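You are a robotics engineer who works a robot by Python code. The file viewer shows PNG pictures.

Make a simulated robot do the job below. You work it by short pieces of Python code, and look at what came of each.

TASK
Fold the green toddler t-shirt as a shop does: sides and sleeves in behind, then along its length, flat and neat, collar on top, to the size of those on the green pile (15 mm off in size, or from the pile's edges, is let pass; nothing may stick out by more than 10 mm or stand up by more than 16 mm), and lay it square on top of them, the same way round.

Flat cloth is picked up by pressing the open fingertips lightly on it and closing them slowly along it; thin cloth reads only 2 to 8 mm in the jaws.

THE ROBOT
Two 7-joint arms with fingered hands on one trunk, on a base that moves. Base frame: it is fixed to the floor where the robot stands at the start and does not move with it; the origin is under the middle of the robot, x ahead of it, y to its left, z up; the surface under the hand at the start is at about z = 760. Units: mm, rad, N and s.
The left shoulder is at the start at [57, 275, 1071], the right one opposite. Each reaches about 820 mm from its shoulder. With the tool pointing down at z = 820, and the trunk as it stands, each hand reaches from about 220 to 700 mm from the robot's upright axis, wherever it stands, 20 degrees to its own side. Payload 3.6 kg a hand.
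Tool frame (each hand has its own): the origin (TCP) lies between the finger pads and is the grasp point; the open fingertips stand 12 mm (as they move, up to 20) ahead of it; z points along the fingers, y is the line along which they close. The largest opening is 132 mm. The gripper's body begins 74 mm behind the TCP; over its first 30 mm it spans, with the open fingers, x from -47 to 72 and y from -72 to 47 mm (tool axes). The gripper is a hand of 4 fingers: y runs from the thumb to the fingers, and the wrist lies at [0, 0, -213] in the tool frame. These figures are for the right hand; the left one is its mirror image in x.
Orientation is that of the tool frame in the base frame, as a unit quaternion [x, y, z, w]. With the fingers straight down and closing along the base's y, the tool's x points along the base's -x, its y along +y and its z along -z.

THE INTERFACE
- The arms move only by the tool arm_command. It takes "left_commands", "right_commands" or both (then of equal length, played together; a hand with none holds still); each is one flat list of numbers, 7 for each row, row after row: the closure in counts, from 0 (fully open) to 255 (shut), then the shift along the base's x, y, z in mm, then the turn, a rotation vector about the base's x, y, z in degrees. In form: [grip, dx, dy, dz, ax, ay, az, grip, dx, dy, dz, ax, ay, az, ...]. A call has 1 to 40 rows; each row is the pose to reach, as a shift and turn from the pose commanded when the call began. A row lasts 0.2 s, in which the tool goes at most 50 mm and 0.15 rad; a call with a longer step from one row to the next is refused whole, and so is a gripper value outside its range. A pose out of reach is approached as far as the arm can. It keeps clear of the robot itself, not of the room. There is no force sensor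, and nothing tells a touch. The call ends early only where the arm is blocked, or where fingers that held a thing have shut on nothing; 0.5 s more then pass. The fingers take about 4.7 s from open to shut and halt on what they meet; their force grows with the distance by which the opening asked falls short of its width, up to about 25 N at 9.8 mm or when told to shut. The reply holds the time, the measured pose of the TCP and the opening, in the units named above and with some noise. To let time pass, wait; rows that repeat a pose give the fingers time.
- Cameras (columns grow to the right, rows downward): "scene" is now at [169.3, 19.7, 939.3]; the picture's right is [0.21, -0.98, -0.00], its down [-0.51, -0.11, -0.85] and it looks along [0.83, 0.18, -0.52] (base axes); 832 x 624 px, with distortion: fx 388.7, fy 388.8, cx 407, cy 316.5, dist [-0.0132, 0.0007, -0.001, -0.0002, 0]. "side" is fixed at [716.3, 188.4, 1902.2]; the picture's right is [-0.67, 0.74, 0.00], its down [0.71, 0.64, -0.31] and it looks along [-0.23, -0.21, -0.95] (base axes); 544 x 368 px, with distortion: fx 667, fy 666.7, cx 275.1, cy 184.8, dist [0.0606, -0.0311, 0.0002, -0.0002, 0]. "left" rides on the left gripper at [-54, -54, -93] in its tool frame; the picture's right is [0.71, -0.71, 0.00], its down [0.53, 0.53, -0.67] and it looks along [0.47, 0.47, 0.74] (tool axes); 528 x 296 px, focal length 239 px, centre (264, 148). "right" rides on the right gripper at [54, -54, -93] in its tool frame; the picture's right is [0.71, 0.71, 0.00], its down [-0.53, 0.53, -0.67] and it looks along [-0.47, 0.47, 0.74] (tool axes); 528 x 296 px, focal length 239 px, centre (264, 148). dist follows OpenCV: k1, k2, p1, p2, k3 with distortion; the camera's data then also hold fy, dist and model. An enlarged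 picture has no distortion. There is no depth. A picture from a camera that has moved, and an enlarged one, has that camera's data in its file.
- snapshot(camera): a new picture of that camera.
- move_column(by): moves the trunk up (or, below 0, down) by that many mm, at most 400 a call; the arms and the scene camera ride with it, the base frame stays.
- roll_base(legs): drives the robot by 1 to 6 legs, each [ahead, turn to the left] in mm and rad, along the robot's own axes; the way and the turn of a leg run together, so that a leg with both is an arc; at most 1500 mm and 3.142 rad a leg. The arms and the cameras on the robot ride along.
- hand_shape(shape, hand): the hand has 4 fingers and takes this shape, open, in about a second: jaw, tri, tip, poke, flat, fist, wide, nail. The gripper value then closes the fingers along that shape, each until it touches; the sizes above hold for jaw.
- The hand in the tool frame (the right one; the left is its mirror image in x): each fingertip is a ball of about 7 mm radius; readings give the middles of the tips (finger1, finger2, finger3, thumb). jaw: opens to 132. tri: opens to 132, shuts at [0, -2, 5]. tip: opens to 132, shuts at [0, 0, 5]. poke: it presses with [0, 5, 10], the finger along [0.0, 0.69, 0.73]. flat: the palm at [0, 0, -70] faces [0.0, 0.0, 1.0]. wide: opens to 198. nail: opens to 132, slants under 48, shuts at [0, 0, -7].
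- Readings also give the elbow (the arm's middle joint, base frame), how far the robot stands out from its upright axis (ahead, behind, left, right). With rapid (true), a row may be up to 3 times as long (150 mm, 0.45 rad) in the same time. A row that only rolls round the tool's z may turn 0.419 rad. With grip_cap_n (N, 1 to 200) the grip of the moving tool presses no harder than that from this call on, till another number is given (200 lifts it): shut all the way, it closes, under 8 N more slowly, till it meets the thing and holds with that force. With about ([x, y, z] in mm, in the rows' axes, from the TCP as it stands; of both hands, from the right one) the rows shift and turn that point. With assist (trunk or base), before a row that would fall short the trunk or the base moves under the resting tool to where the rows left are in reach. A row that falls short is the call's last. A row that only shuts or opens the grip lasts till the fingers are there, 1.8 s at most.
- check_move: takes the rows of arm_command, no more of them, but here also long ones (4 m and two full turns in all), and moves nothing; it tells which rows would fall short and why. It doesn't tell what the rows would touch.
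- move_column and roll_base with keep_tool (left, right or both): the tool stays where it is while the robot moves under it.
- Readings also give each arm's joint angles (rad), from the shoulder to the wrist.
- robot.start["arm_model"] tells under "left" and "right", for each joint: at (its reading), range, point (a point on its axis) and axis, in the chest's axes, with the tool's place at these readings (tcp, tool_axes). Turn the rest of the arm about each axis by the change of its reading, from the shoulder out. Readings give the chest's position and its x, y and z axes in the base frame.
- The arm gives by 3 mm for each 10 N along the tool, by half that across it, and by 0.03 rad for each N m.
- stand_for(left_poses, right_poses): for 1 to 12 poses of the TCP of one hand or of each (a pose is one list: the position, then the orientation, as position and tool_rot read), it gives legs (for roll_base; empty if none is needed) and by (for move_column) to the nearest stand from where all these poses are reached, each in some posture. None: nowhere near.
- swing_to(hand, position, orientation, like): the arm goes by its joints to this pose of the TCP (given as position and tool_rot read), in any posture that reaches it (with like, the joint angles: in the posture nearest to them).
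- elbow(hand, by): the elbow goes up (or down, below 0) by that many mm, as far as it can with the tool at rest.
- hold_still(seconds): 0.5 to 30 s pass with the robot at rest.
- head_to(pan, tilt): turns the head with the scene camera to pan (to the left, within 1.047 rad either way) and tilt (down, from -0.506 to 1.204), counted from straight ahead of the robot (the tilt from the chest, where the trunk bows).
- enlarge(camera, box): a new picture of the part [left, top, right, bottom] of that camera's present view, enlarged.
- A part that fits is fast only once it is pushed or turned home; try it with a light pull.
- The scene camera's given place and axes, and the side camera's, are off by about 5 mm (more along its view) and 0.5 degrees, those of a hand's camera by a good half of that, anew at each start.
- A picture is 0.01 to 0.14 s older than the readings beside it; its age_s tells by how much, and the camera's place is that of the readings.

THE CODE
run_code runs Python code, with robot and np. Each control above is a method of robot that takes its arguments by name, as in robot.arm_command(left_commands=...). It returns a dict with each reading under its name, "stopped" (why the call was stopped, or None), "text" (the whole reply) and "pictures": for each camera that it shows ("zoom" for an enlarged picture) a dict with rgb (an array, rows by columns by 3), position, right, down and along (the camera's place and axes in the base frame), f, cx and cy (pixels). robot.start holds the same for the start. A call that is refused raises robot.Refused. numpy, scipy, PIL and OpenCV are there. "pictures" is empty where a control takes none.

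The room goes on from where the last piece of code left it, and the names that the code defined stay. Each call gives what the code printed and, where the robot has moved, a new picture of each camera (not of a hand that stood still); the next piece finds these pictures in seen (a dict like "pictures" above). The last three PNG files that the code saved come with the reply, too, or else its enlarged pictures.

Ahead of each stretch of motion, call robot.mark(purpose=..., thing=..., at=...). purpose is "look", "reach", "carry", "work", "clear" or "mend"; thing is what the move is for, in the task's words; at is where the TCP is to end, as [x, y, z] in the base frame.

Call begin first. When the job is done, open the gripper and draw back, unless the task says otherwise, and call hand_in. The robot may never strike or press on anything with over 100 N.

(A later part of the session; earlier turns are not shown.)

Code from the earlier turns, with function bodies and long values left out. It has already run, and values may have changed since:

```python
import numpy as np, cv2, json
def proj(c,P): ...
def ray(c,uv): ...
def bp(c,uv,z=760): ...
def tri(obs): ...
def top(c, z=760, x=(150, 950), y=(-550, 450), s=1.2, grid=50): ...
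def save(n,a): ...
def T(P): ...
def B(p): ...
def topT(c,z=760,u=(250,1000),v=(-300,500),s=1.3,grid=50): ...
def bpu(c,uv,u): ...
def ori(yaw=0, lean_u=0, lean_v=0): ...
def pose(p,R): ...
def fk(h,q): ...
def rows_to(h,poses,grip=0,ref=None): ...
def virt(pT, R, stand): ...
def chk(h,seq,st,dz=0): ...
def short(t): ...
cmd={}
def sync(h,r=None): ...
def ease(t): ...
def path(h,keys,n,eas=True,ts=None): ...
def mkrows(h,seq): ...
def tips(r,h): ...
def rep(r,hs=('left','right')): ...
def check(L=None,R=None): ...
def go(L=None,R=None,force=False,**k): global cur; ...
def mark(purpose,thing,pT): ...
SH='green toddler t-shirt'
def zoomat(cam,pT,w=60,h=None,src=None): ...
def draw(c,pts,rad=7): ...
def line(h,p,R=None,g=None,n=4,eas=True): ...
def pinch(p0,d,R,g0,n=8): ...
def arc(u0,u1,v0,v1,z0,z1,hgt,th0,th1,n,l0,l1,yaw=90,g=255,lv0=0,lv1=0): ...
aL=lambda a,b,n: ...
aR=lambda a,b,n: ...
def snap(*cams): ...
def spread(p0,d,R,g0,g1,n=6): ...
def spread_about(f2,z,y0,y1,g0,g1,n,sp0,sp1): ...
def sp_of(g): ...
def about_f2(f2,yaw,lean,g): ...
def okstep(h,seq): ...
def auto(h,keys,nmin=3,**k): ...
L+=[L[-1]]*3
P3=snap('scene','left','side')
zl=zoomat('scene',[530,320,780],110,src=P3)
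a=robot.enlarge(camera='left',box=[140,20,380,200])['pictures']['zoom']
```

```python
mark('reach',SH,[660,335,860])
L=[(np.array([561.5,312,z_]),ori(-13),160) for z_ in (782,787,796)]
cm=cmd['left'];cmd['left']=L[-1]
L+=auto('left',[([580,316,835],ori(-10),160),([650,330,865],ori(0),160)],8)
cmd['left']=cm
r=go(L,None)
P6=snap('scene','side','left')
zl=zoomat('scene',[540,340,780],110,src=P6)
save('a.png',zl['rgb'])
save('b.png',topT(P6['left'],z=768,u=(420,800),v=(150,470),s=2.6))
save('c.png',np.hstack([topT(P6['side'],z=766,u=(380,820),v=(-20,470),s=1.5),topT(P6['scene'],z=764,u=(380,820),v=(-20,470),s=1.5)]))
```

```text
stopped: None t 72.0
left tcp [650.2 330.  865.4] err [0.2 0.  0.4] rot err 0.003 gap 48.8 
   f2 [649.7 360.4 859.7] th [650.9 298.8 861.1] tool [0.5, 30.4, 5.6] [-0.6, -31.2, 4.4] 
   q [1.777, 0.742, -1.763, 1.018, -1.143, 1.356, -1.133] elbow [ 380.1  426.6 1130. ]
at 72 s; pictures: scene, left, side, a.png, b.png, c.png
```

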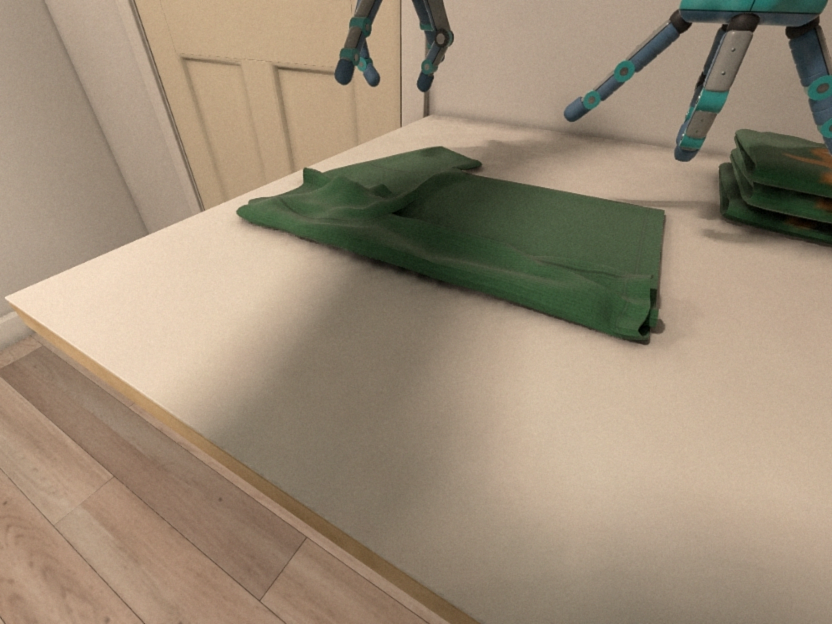

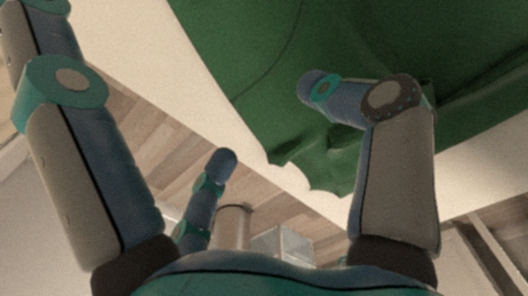

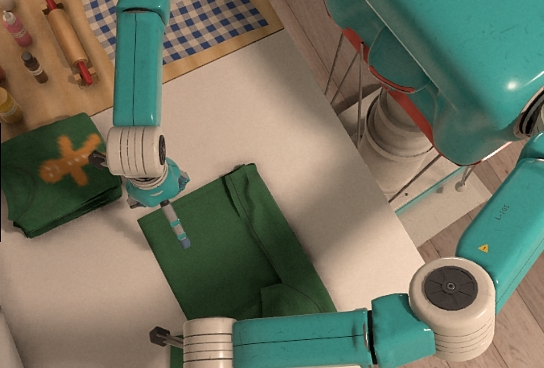

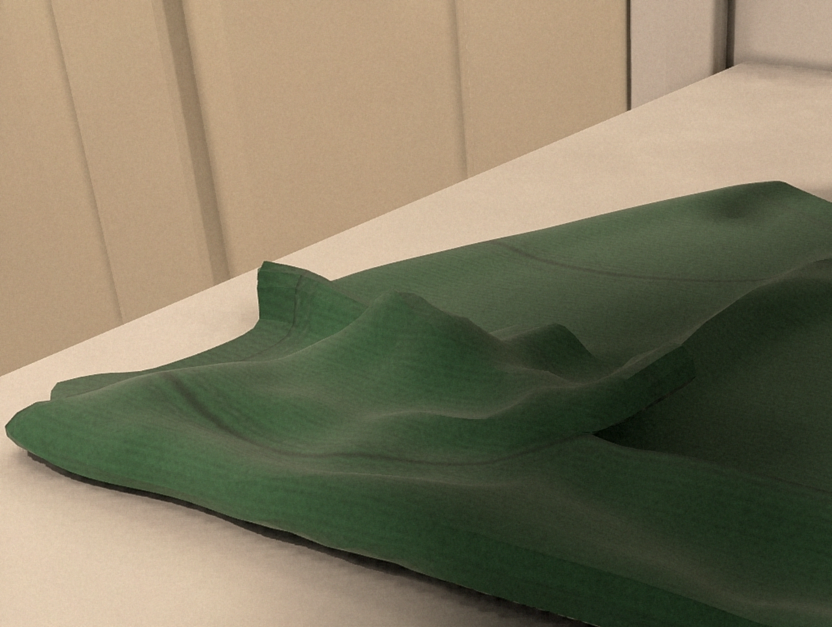

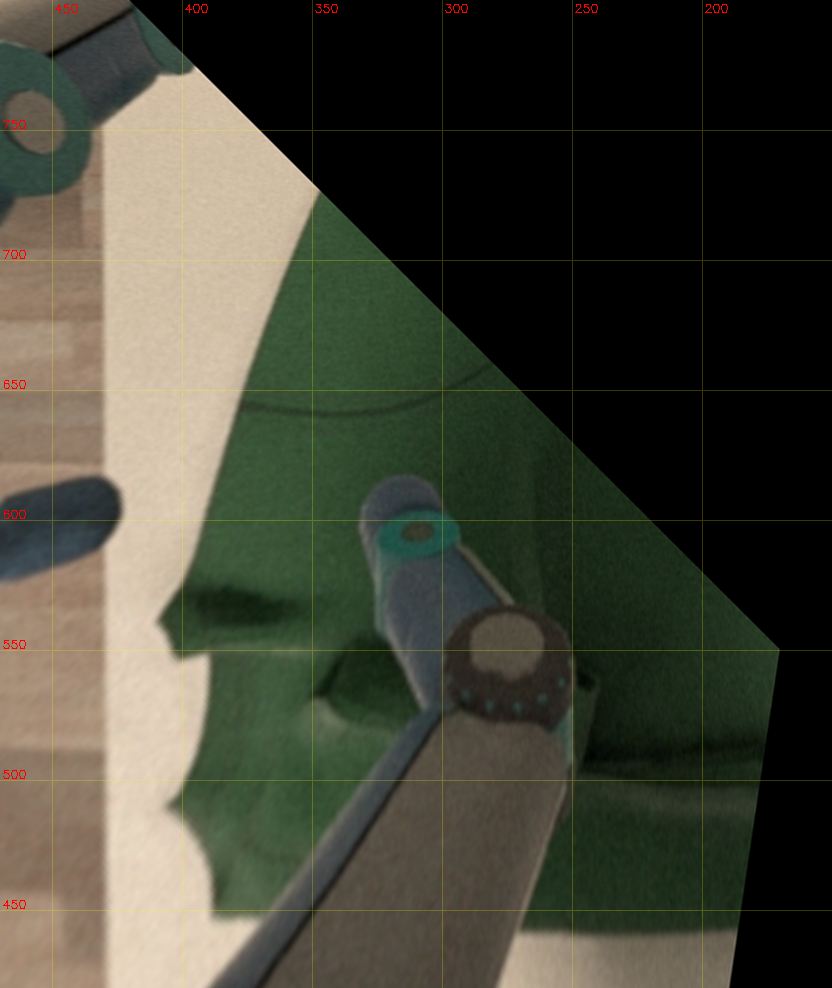

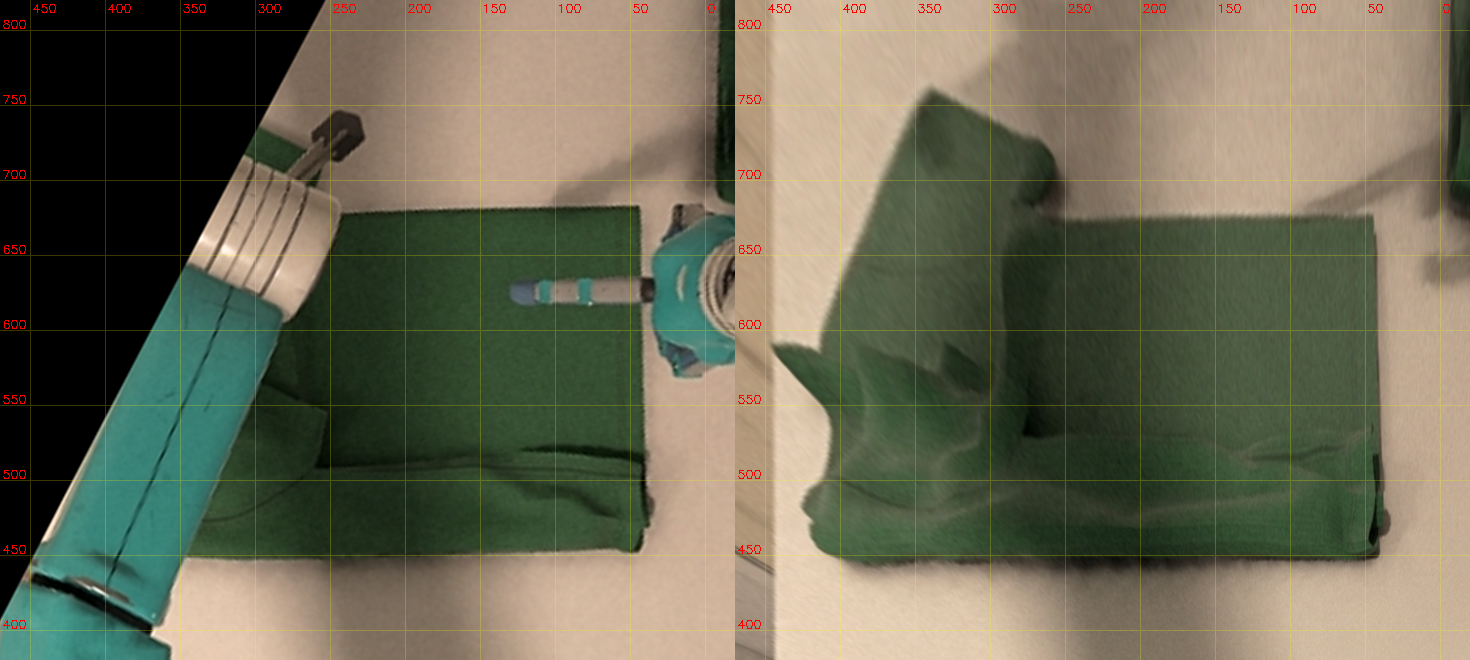

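```python
mark('mend',SH,[531,373,775])
gL=int(round(255*(1-(121-13.3)/132)));print(gL)
L=auto('left',[([580,360,845],ori(55),90),([531,373,805],ori(94,-1.4),gL)],12)
n=len(L)
R=path('right',[([590,62,835],ori(90),90),([563,68,805],ori(90,-1.4),gL)],n)
L+=[(np.array([531,373,z_]),ori(94,-1.4),gL) for z_ in (796,787,780,777,775.3)]
R+=[(np.array([563,68,z_]),ori(90,-1.4),gL) for z_ in (796,787,779,775.6,773.9)]
r=go(L,R)
P6=snap('scene','side','left','right')
zl=zoomat('scene',[540,340,780],110,src=P6)
save('a.png',zl['rgb'])
save('b.png',np.hstack([topT(P6['left'],z=766,u=(420,720),v=(200,470),s=2.4),topT(P6['right'],z=766,u=(420,720),v=(0,270),s=2.4)]))
```

```text
47
stopped: None t 76.5
left tcp [531.5 372.2 776.3] err [ 0.5 -0.8  1. ] rot err 0.006 gap 105.7 
   f2 [470.5 368.5 772.3] th [592.2 377.  770. ] tool [-0.5, 61.0, 5.1] [-0.6, -61.0, 5.2] 
   q [1.838, 1.018, -2.108, 1.655, -1.204, 0.944, 0.723] elbow [ 330.9  496.9 1154.9]
right tcp [561.7  67.3 776.6] err [-1.3 -0.7  2.7] rot err 0.004 gap 107.2 
   f2 [502.3  67.7 771.6] th [621.3  66.6 769.5] tool [-0.4, 59.3, 6.3] [0.7, -59.7, 5.8] 
   q [1.557, 0.375, -1.414, 1.285, 1.566, -1.414, -1.815] elbow [ 469.6 -201.2 1039.1]
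at 76 s; pictures: scene, right, left, side, a.png, b.png
```

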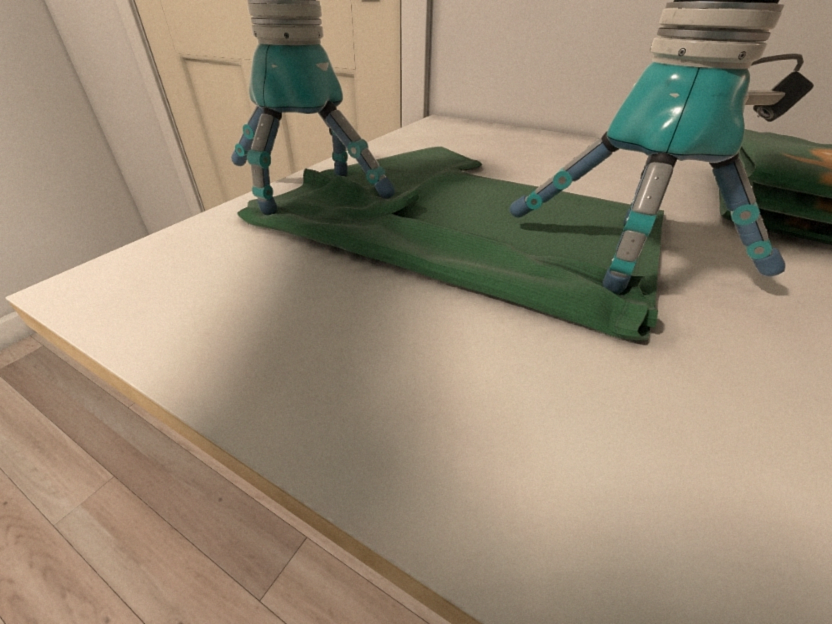

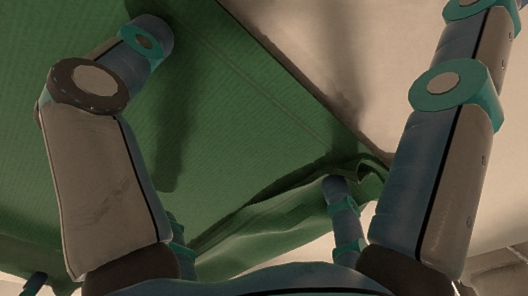

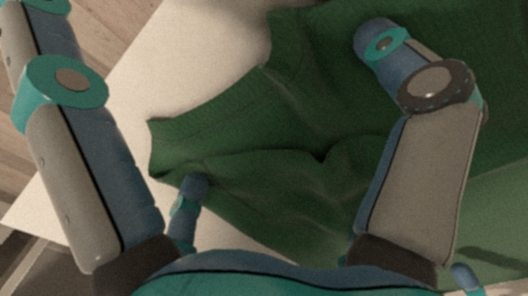

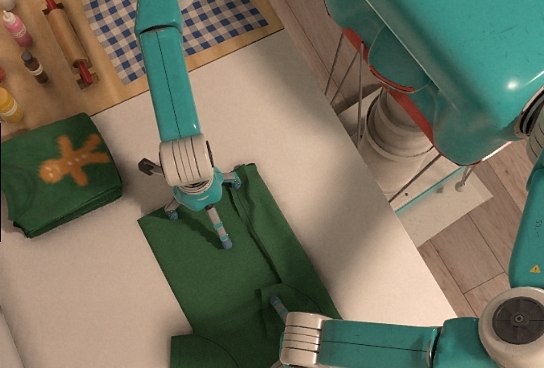

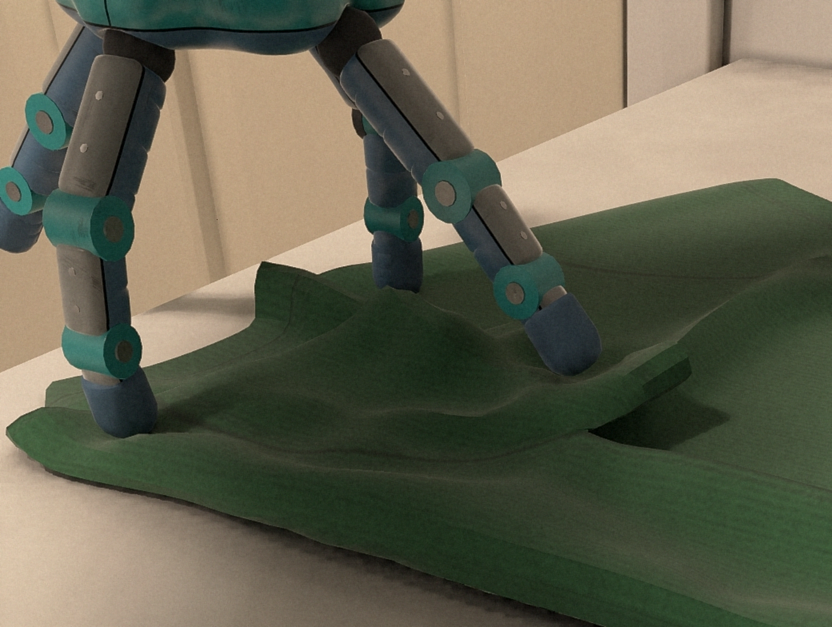

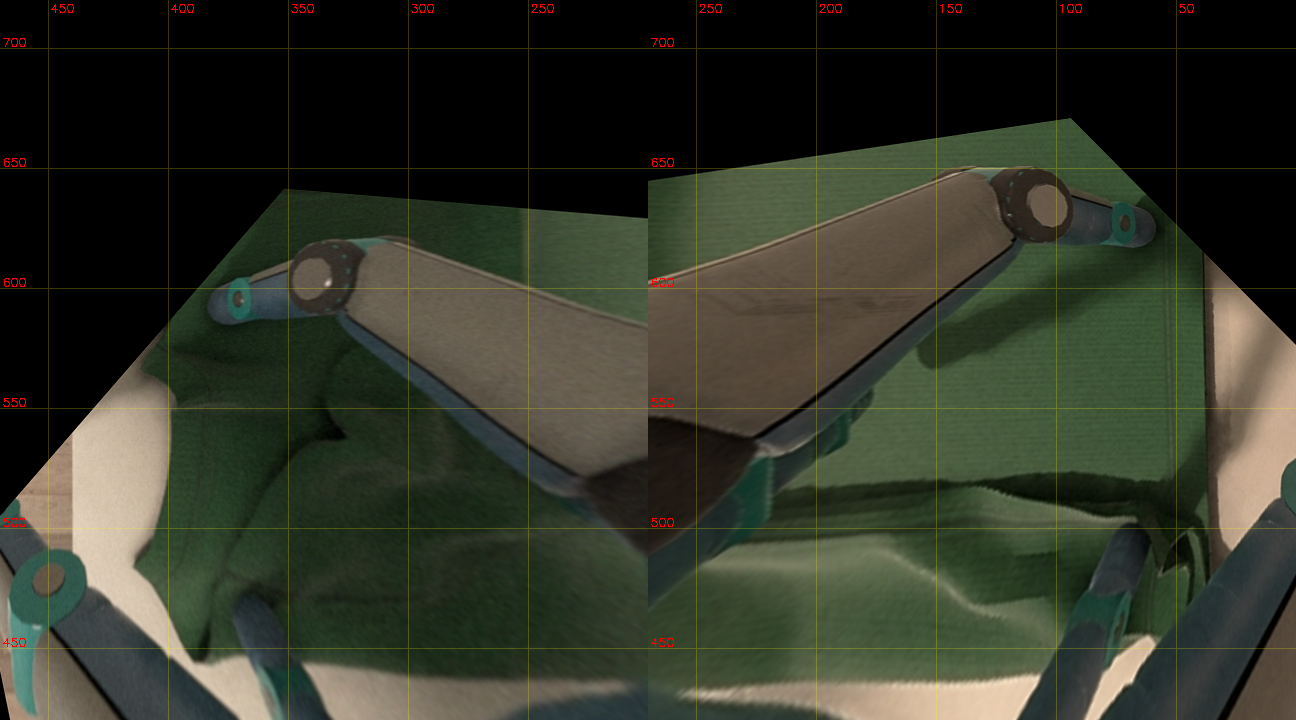

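```python
L=[(np.array([531,373,774.6]),ori(94,-1.4),47)]
R=[(np.array([563,68,773.9]),ori(90,-1.4),47)]
for i in range(1,9):
    k=i/8;kk=(i+1)//2/4
    L.append((np.array([531+6*kk,373+9*k,774.6]),ori(94,-1.4),47-28*kk))
    R.append((np.array([563,68-11*k,773.9]),ori(90,-1.4),47))
r=go(L,R)
P6=snap('scene','side','left','right')
zl=zoomat('scene',[540,340,780],110,src=P6)
save('a.png',zl['rgb'])
save('b.png',np.hstack([topT(P6['left'],z=766,u=(420,720),v=(200,470),s=2.4),topT(P6['right'],z=766,u=(420,720),v=(0,270),s=2.4)]))
save('c.png',np.hstack([topT(P6['side'],z=766,u=(380,820),v=(-20,470),s=1.5),topT(P6['scene'],z=764,u=(380,820),v=(-20,470),s=1.5)]))
```

```text
stopped: None t 78.8
left tcp [537.7 381.  776.1] err [ 0.7 -1.   1.5] rot err 0.008 gap 123.2 
   f2 [470.2 376.  772.4] th [606.5 385.4 769.9] tool [0.5, 67.6, 4.9] [0.2, -69.0, 5.0] 
   q [1.82, 1.021, -2.1, 1.616, -1.192, 0.955, 0.681] elbow [ 331.   498.9 1152. ]
right tcp [561.7  56.9 776.4] err [-1.3 -0.1  2.5] rot err 0.004 gap 107.6 
   f2 [501.2  56.  773.1] th [622.1  56.6 770.7] tool [0.9, 60.4, 4.5] [0.2, -60.5, 4.5] 
   q [1.557, 0.408, -1.431, 1.321, 1.573, -1.398, -1.812] elbow [ 471.  -211.5 1042. ]
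at 79 s; pictures: scene, right, left, side, a.png, b.png, c.png
```

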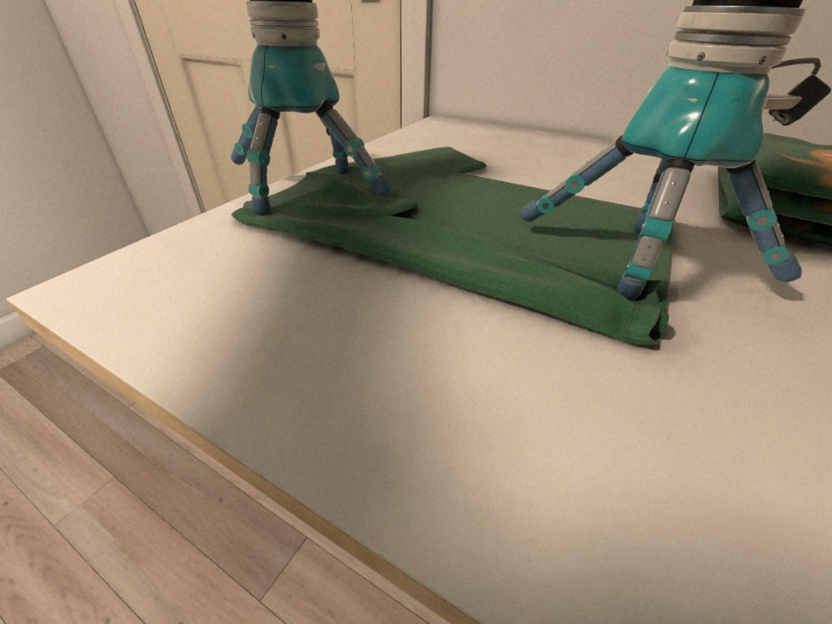

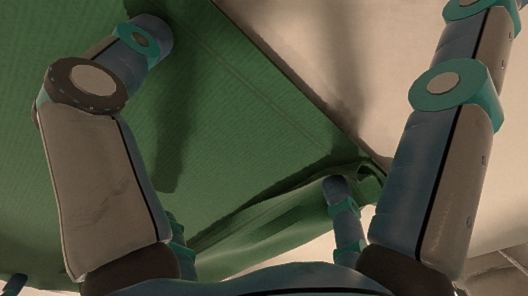

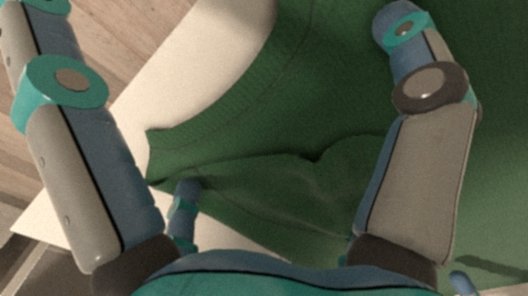

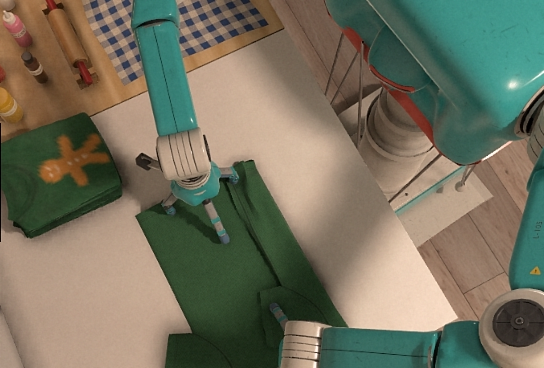

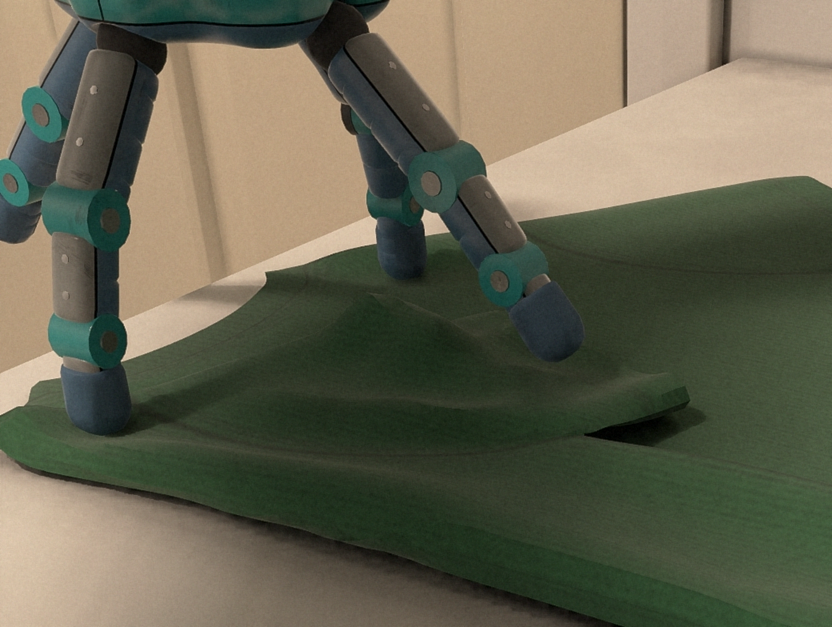

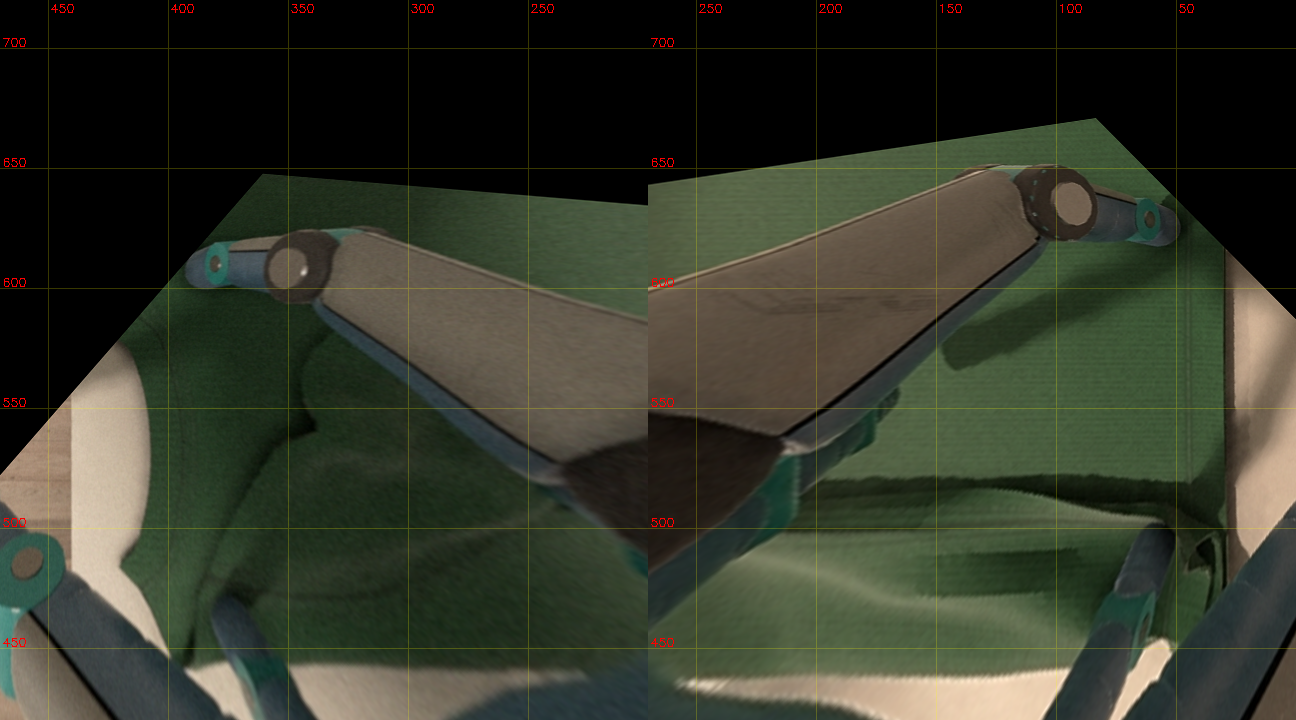

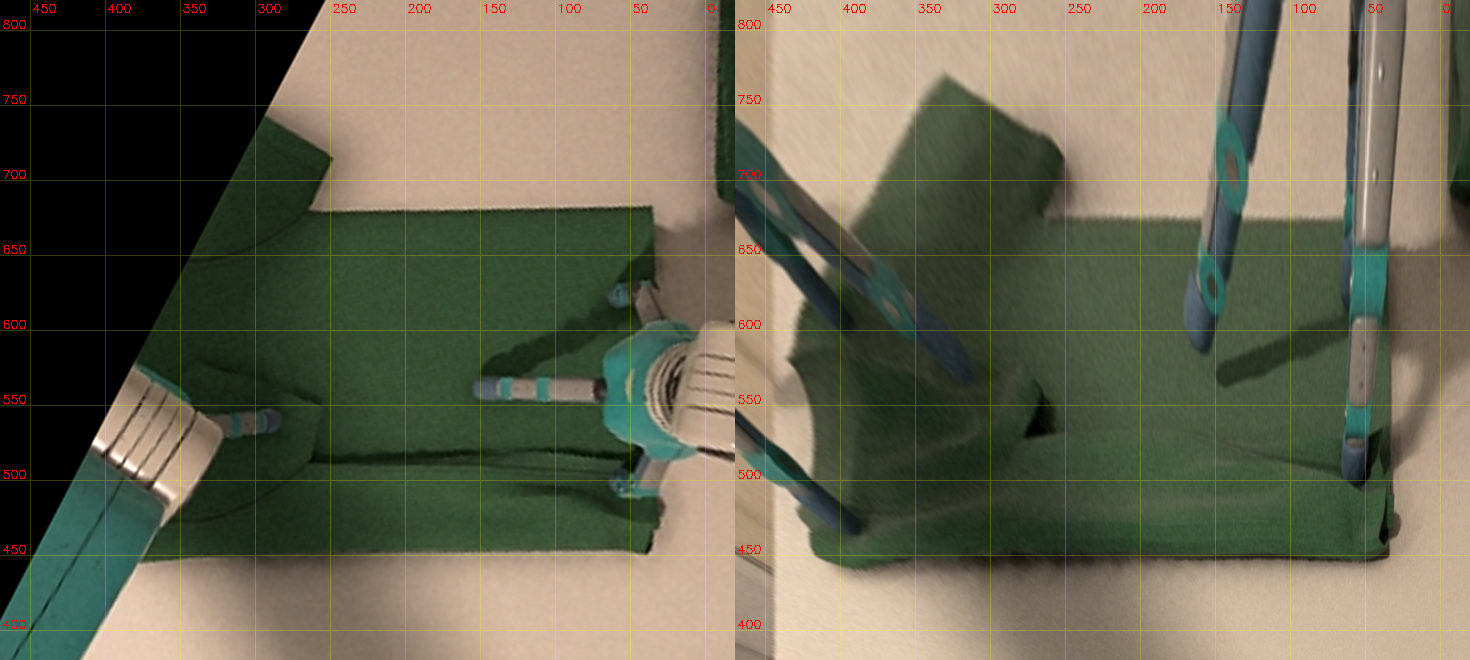

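```python
print('L far',short(check(path('left',[([537,382,830],ori(90),19),([686,292,800],ori(90),19),([686,292,772],ori(90),19)],12),None)))
mark('work',SH,[469,352,775])
d=np.array([-34,-15,0.])
L=line('left',cmd['left'][0]+d,n=6);R=line('right',cmd['right'][0]+d,n=6)
r=go(L,R)
P6=snap('scene','side')
save('c.png',np.hstack([topT(P6['side'],z=766,u=(340,800),v=(-50,470),s=1.4),topT(P6['scene'],z=764,u=(340,800),v=(-50,470),s=1.4)]))
```

```text
L far ok
stopped: None t 80.5
left tcp [503.9 366.3 776.2] err [ 0.9 -0.7  1.6] rot err 0.010 gap 121.3 
   f2 [436.4 361.4 772.4] th [570.4 370.7 770.4] tool [0.5, 67.6, 4.9] [0.0, -66.7, 4.8] 
   q [1.881, 1.054, -2.157, 1.787, -1.257, 0.895, 0.813] elbow [ 321.3  502.7 1167. ]
right tcp [528.2  41.  776.1] err [-0.8 -1.   2.2] rot err 0.003 gap 107.6 
   f2 [467.7  40.1 772.9] th [588.6  40.8 770.3] tool [0.9, 60.4, 4.5] [0.2, -60.5, 4.5] 
   q [1.539, 0.489, -1.435, 1.529, 1.546, -1.395, -1.684] elbow [ 471.9 -236.7 1044.1]
at 80 s; pictures: scene, right, left, side, c.png
```

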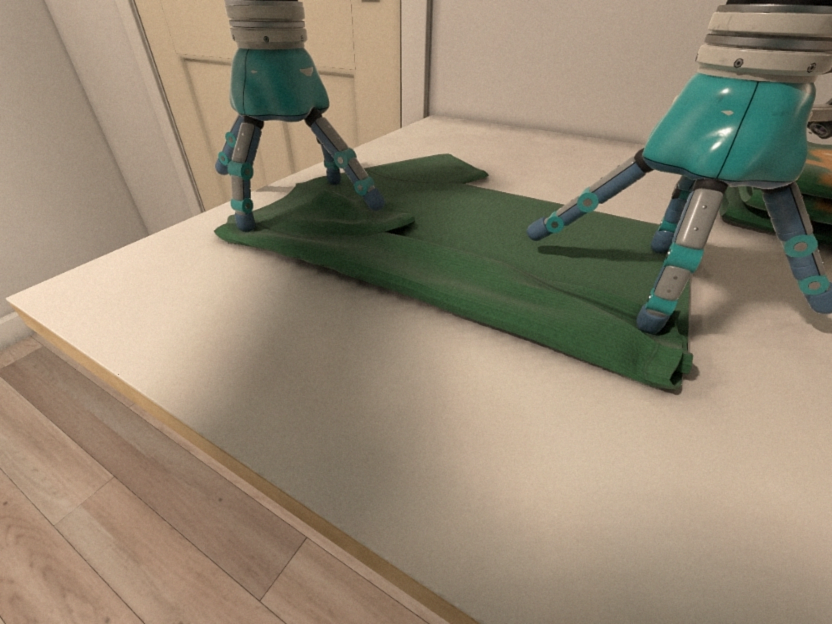

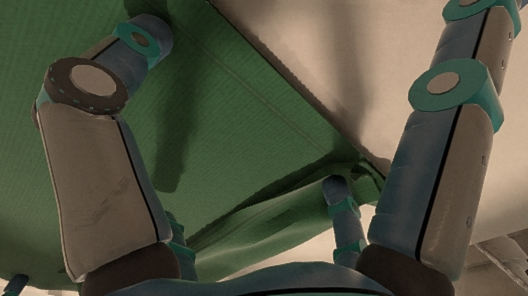

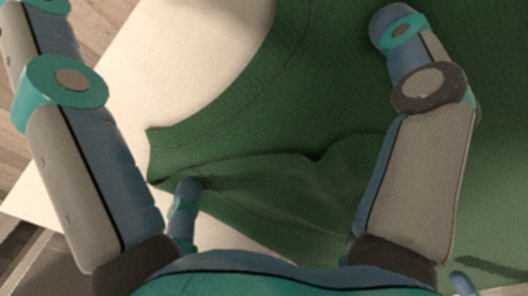

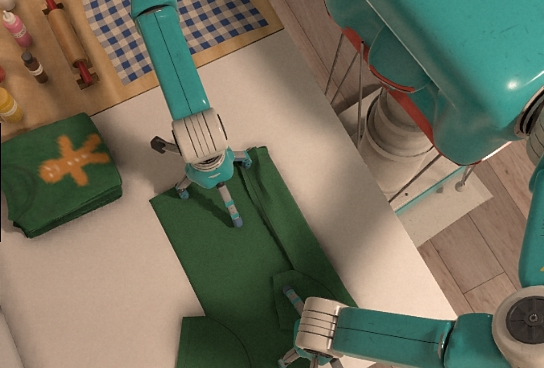

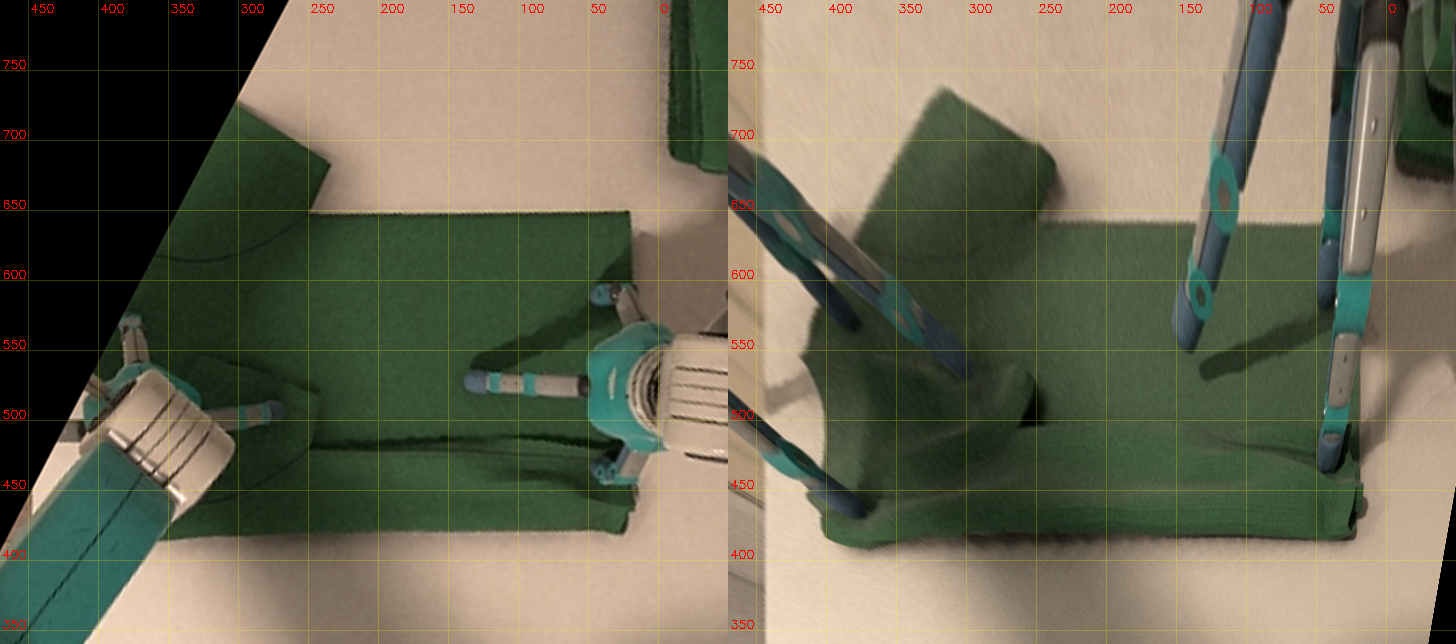

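```python
L=line('left',cmd['left'][0]+d,n=6);R=line('right',cmd['right'][0]+d,n=6)
r=go(L,R)
def then(h,seq,keys,n=None,**k):
    cm=cmd[h];cmd[h]=seq[-1]
    try: out=path(h,keys,n,**k) if n else auto(h,keys,**k)
    finally: cmd[h]=cm
    return seq+out
def up(h,dzs): return [(cmd[h][0]+[0,0,z_],cmd[h][1],cmd[h][2]) for z_ in dzs]
mark('reach',SH,[686,287,772])
L=then('left',up('left',(3,9,20,32)),[([560,325,835],ori(92,-2),110),([686,287,812],ori(90,-3),207)],19,ts=[0.45,1])
R=then('right',up('right',(3,9,20,32)),[([545,25,825],ori(90,-2),125),([601,22,810],ori(90,-4),207)],19,ts=[0.45,1])
r=go(L,R)
P7=snap('scene','side','left','right')
save('b.png',np.hstack([topT(P7['left'],z=763,u=(560,760),v=(200,380),s=4,grid=20),topT(P7['right'],z=763,u=(500,700),v=(-40,140),s=4,grid=20)]))
save('c.png',np.hstack([topT(P7['side'],z=765,u=(340,800),v=(-50,470),s=1.4),topT(P7['scene'],z=764,u=(340,800),v=(-50,470),s=1.4)]))
```

```text
stopped: None t 82.6
left tcp [470.2 351.6 776.1] err [ 1.2 -0.4  1.5] rot err 0.007 gap 121.7 
   f2 [402.7 346.6 772.5] th [537.5 356.2 769.5] tool [0.5, 67.6, 4.9] [-0.2, -67.6, 5.3] 
   q [1.922, 1.082, -2.189, 1.941, -1.339, 0.86, 0.956] elbow [ 313.5  506.3 1175.9]
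right tcp [494.1  26.6 776.3] err [-0.9 -0.4  2.4] rot err 0.003 gap 107.2 
   f2 [433.6  25.8 773.1] th [553.8  26.4 770.1] tool [0.9, 60.4, 4.5] [0.2, -59.8, 4.9] 
   q [1.538, 0.55, -1.452, 1.709, 1.531, -1.377, -1.562] elbow [ 472.1 -255.7 1048. ]
stopped: None t 87.6
left tcp [685.9 287.3 811.8] err [-0.1  0.3 -0.2] rot err 0.002 gap 25.4 
   f2 [666.8 287.8 807.8] th [705.  286.8 805.6] tool [-0.5, 18.8, 5.0] [0.5, -19.4, 5.2] 
   q [1.681, 0.333, -1.894, 0.375, -0.96, 1.442, 0.192] elbow [ 410.   319.1 1061.9]
right tcp [599.7  21.5 811.8] err [-1.3 -0.5  1.8] rot err 0.004 gap 25.0 
   f2 [583.1  22.1 808.9] th [616.4  21.5 806.4] tool [-0.6, 16.3, 4.1] [0.0, -17.1, 4.2] 
   q [1.576, 0.475, -1.367, 1.211, 1.651, -1.497, -1.986] elbow [ 472.1 -229.  1055.9]
at 88 s; pictures: scene, right, left, side, b.png, c.png
```

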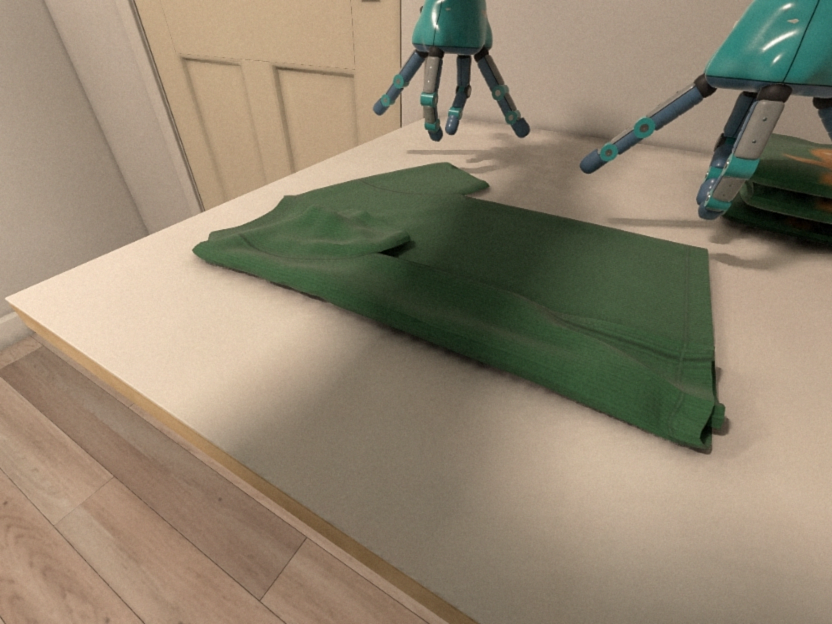

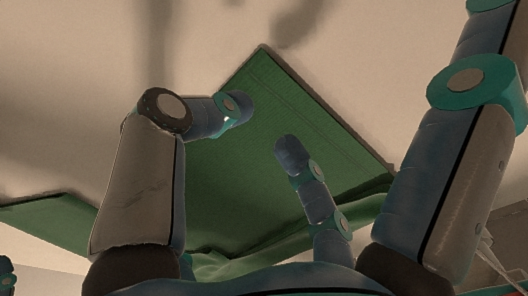

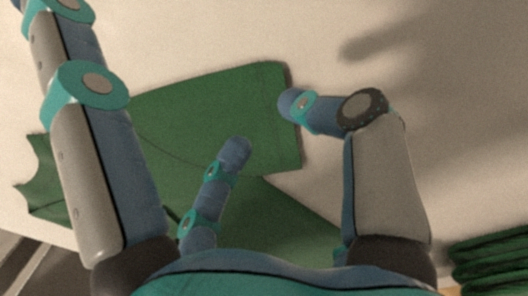

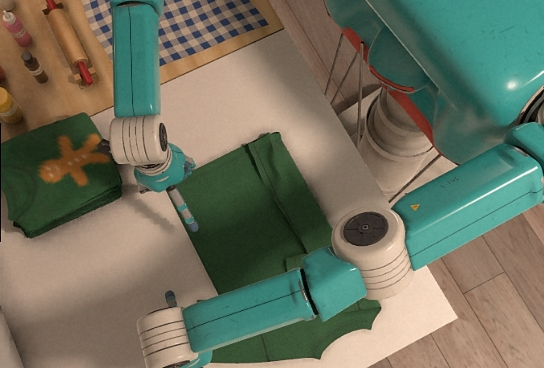

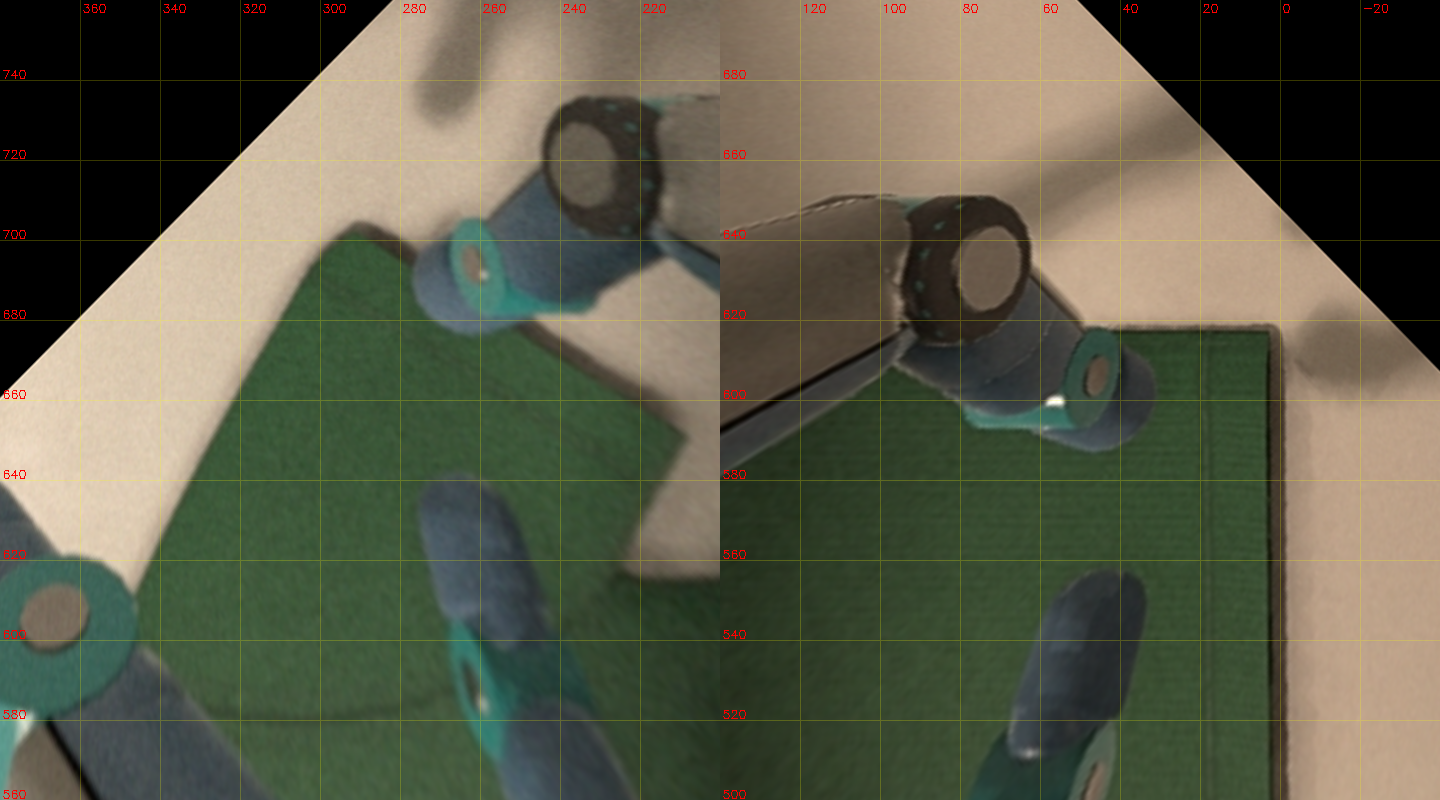

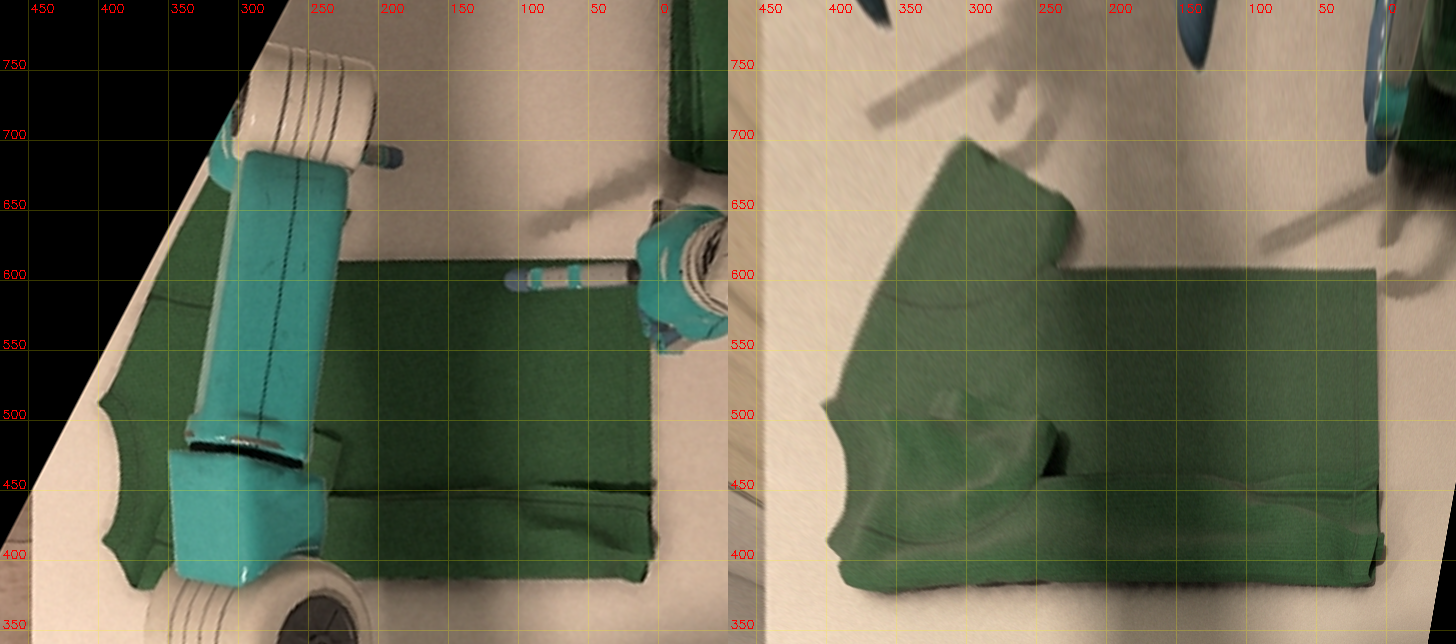

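```python
L=line('left',[685,284,776],ori(90,-4),n=5)+[(np.array([685,284,z_]),ori(90,-4),207) for z_ in (773.5,772.3)]
R=line('right',[606.3,22,775],ori(90,-4),n=5)+[(np.array([606.3,22,z_]),ori(90,-4),207) for z_ in (772.5,771.2)]
r=go(L,R)
P3=snap('scene')
zl=zoomat('scene',[680,284,775],55,src=P3);zr=zoomat('scene',[600,30,775],70,src=P3)
a=robot.enlarge(camera='left',box=[170,60,350,180])['pictures']['zoom']
b=robot.enlarge(camera='right',box=[180,60,360,180])['pictures']['zoom']
save('a.png',np.vstack([zl['rgb'],zr['rgb']]));save('b.png',cv2.resize(np.vstack([a['rgb'],b['rgb']]),None,fx=1.6,fy=1.6,interpolation=cv2.INTER_CUBIC))
```

```text
NOT MOVED: left hand would fall short: row 4, 5, 6, 7 (row 4: the arm is stretched; short by 6.0 mm and 0.0 rad; the last pose is in reach with the trunk moved by -50.0 mm; with assist the robot looks for a place from which the rows are in reach)
at 88 s; pictures: scene, side, a.png, b.png
```

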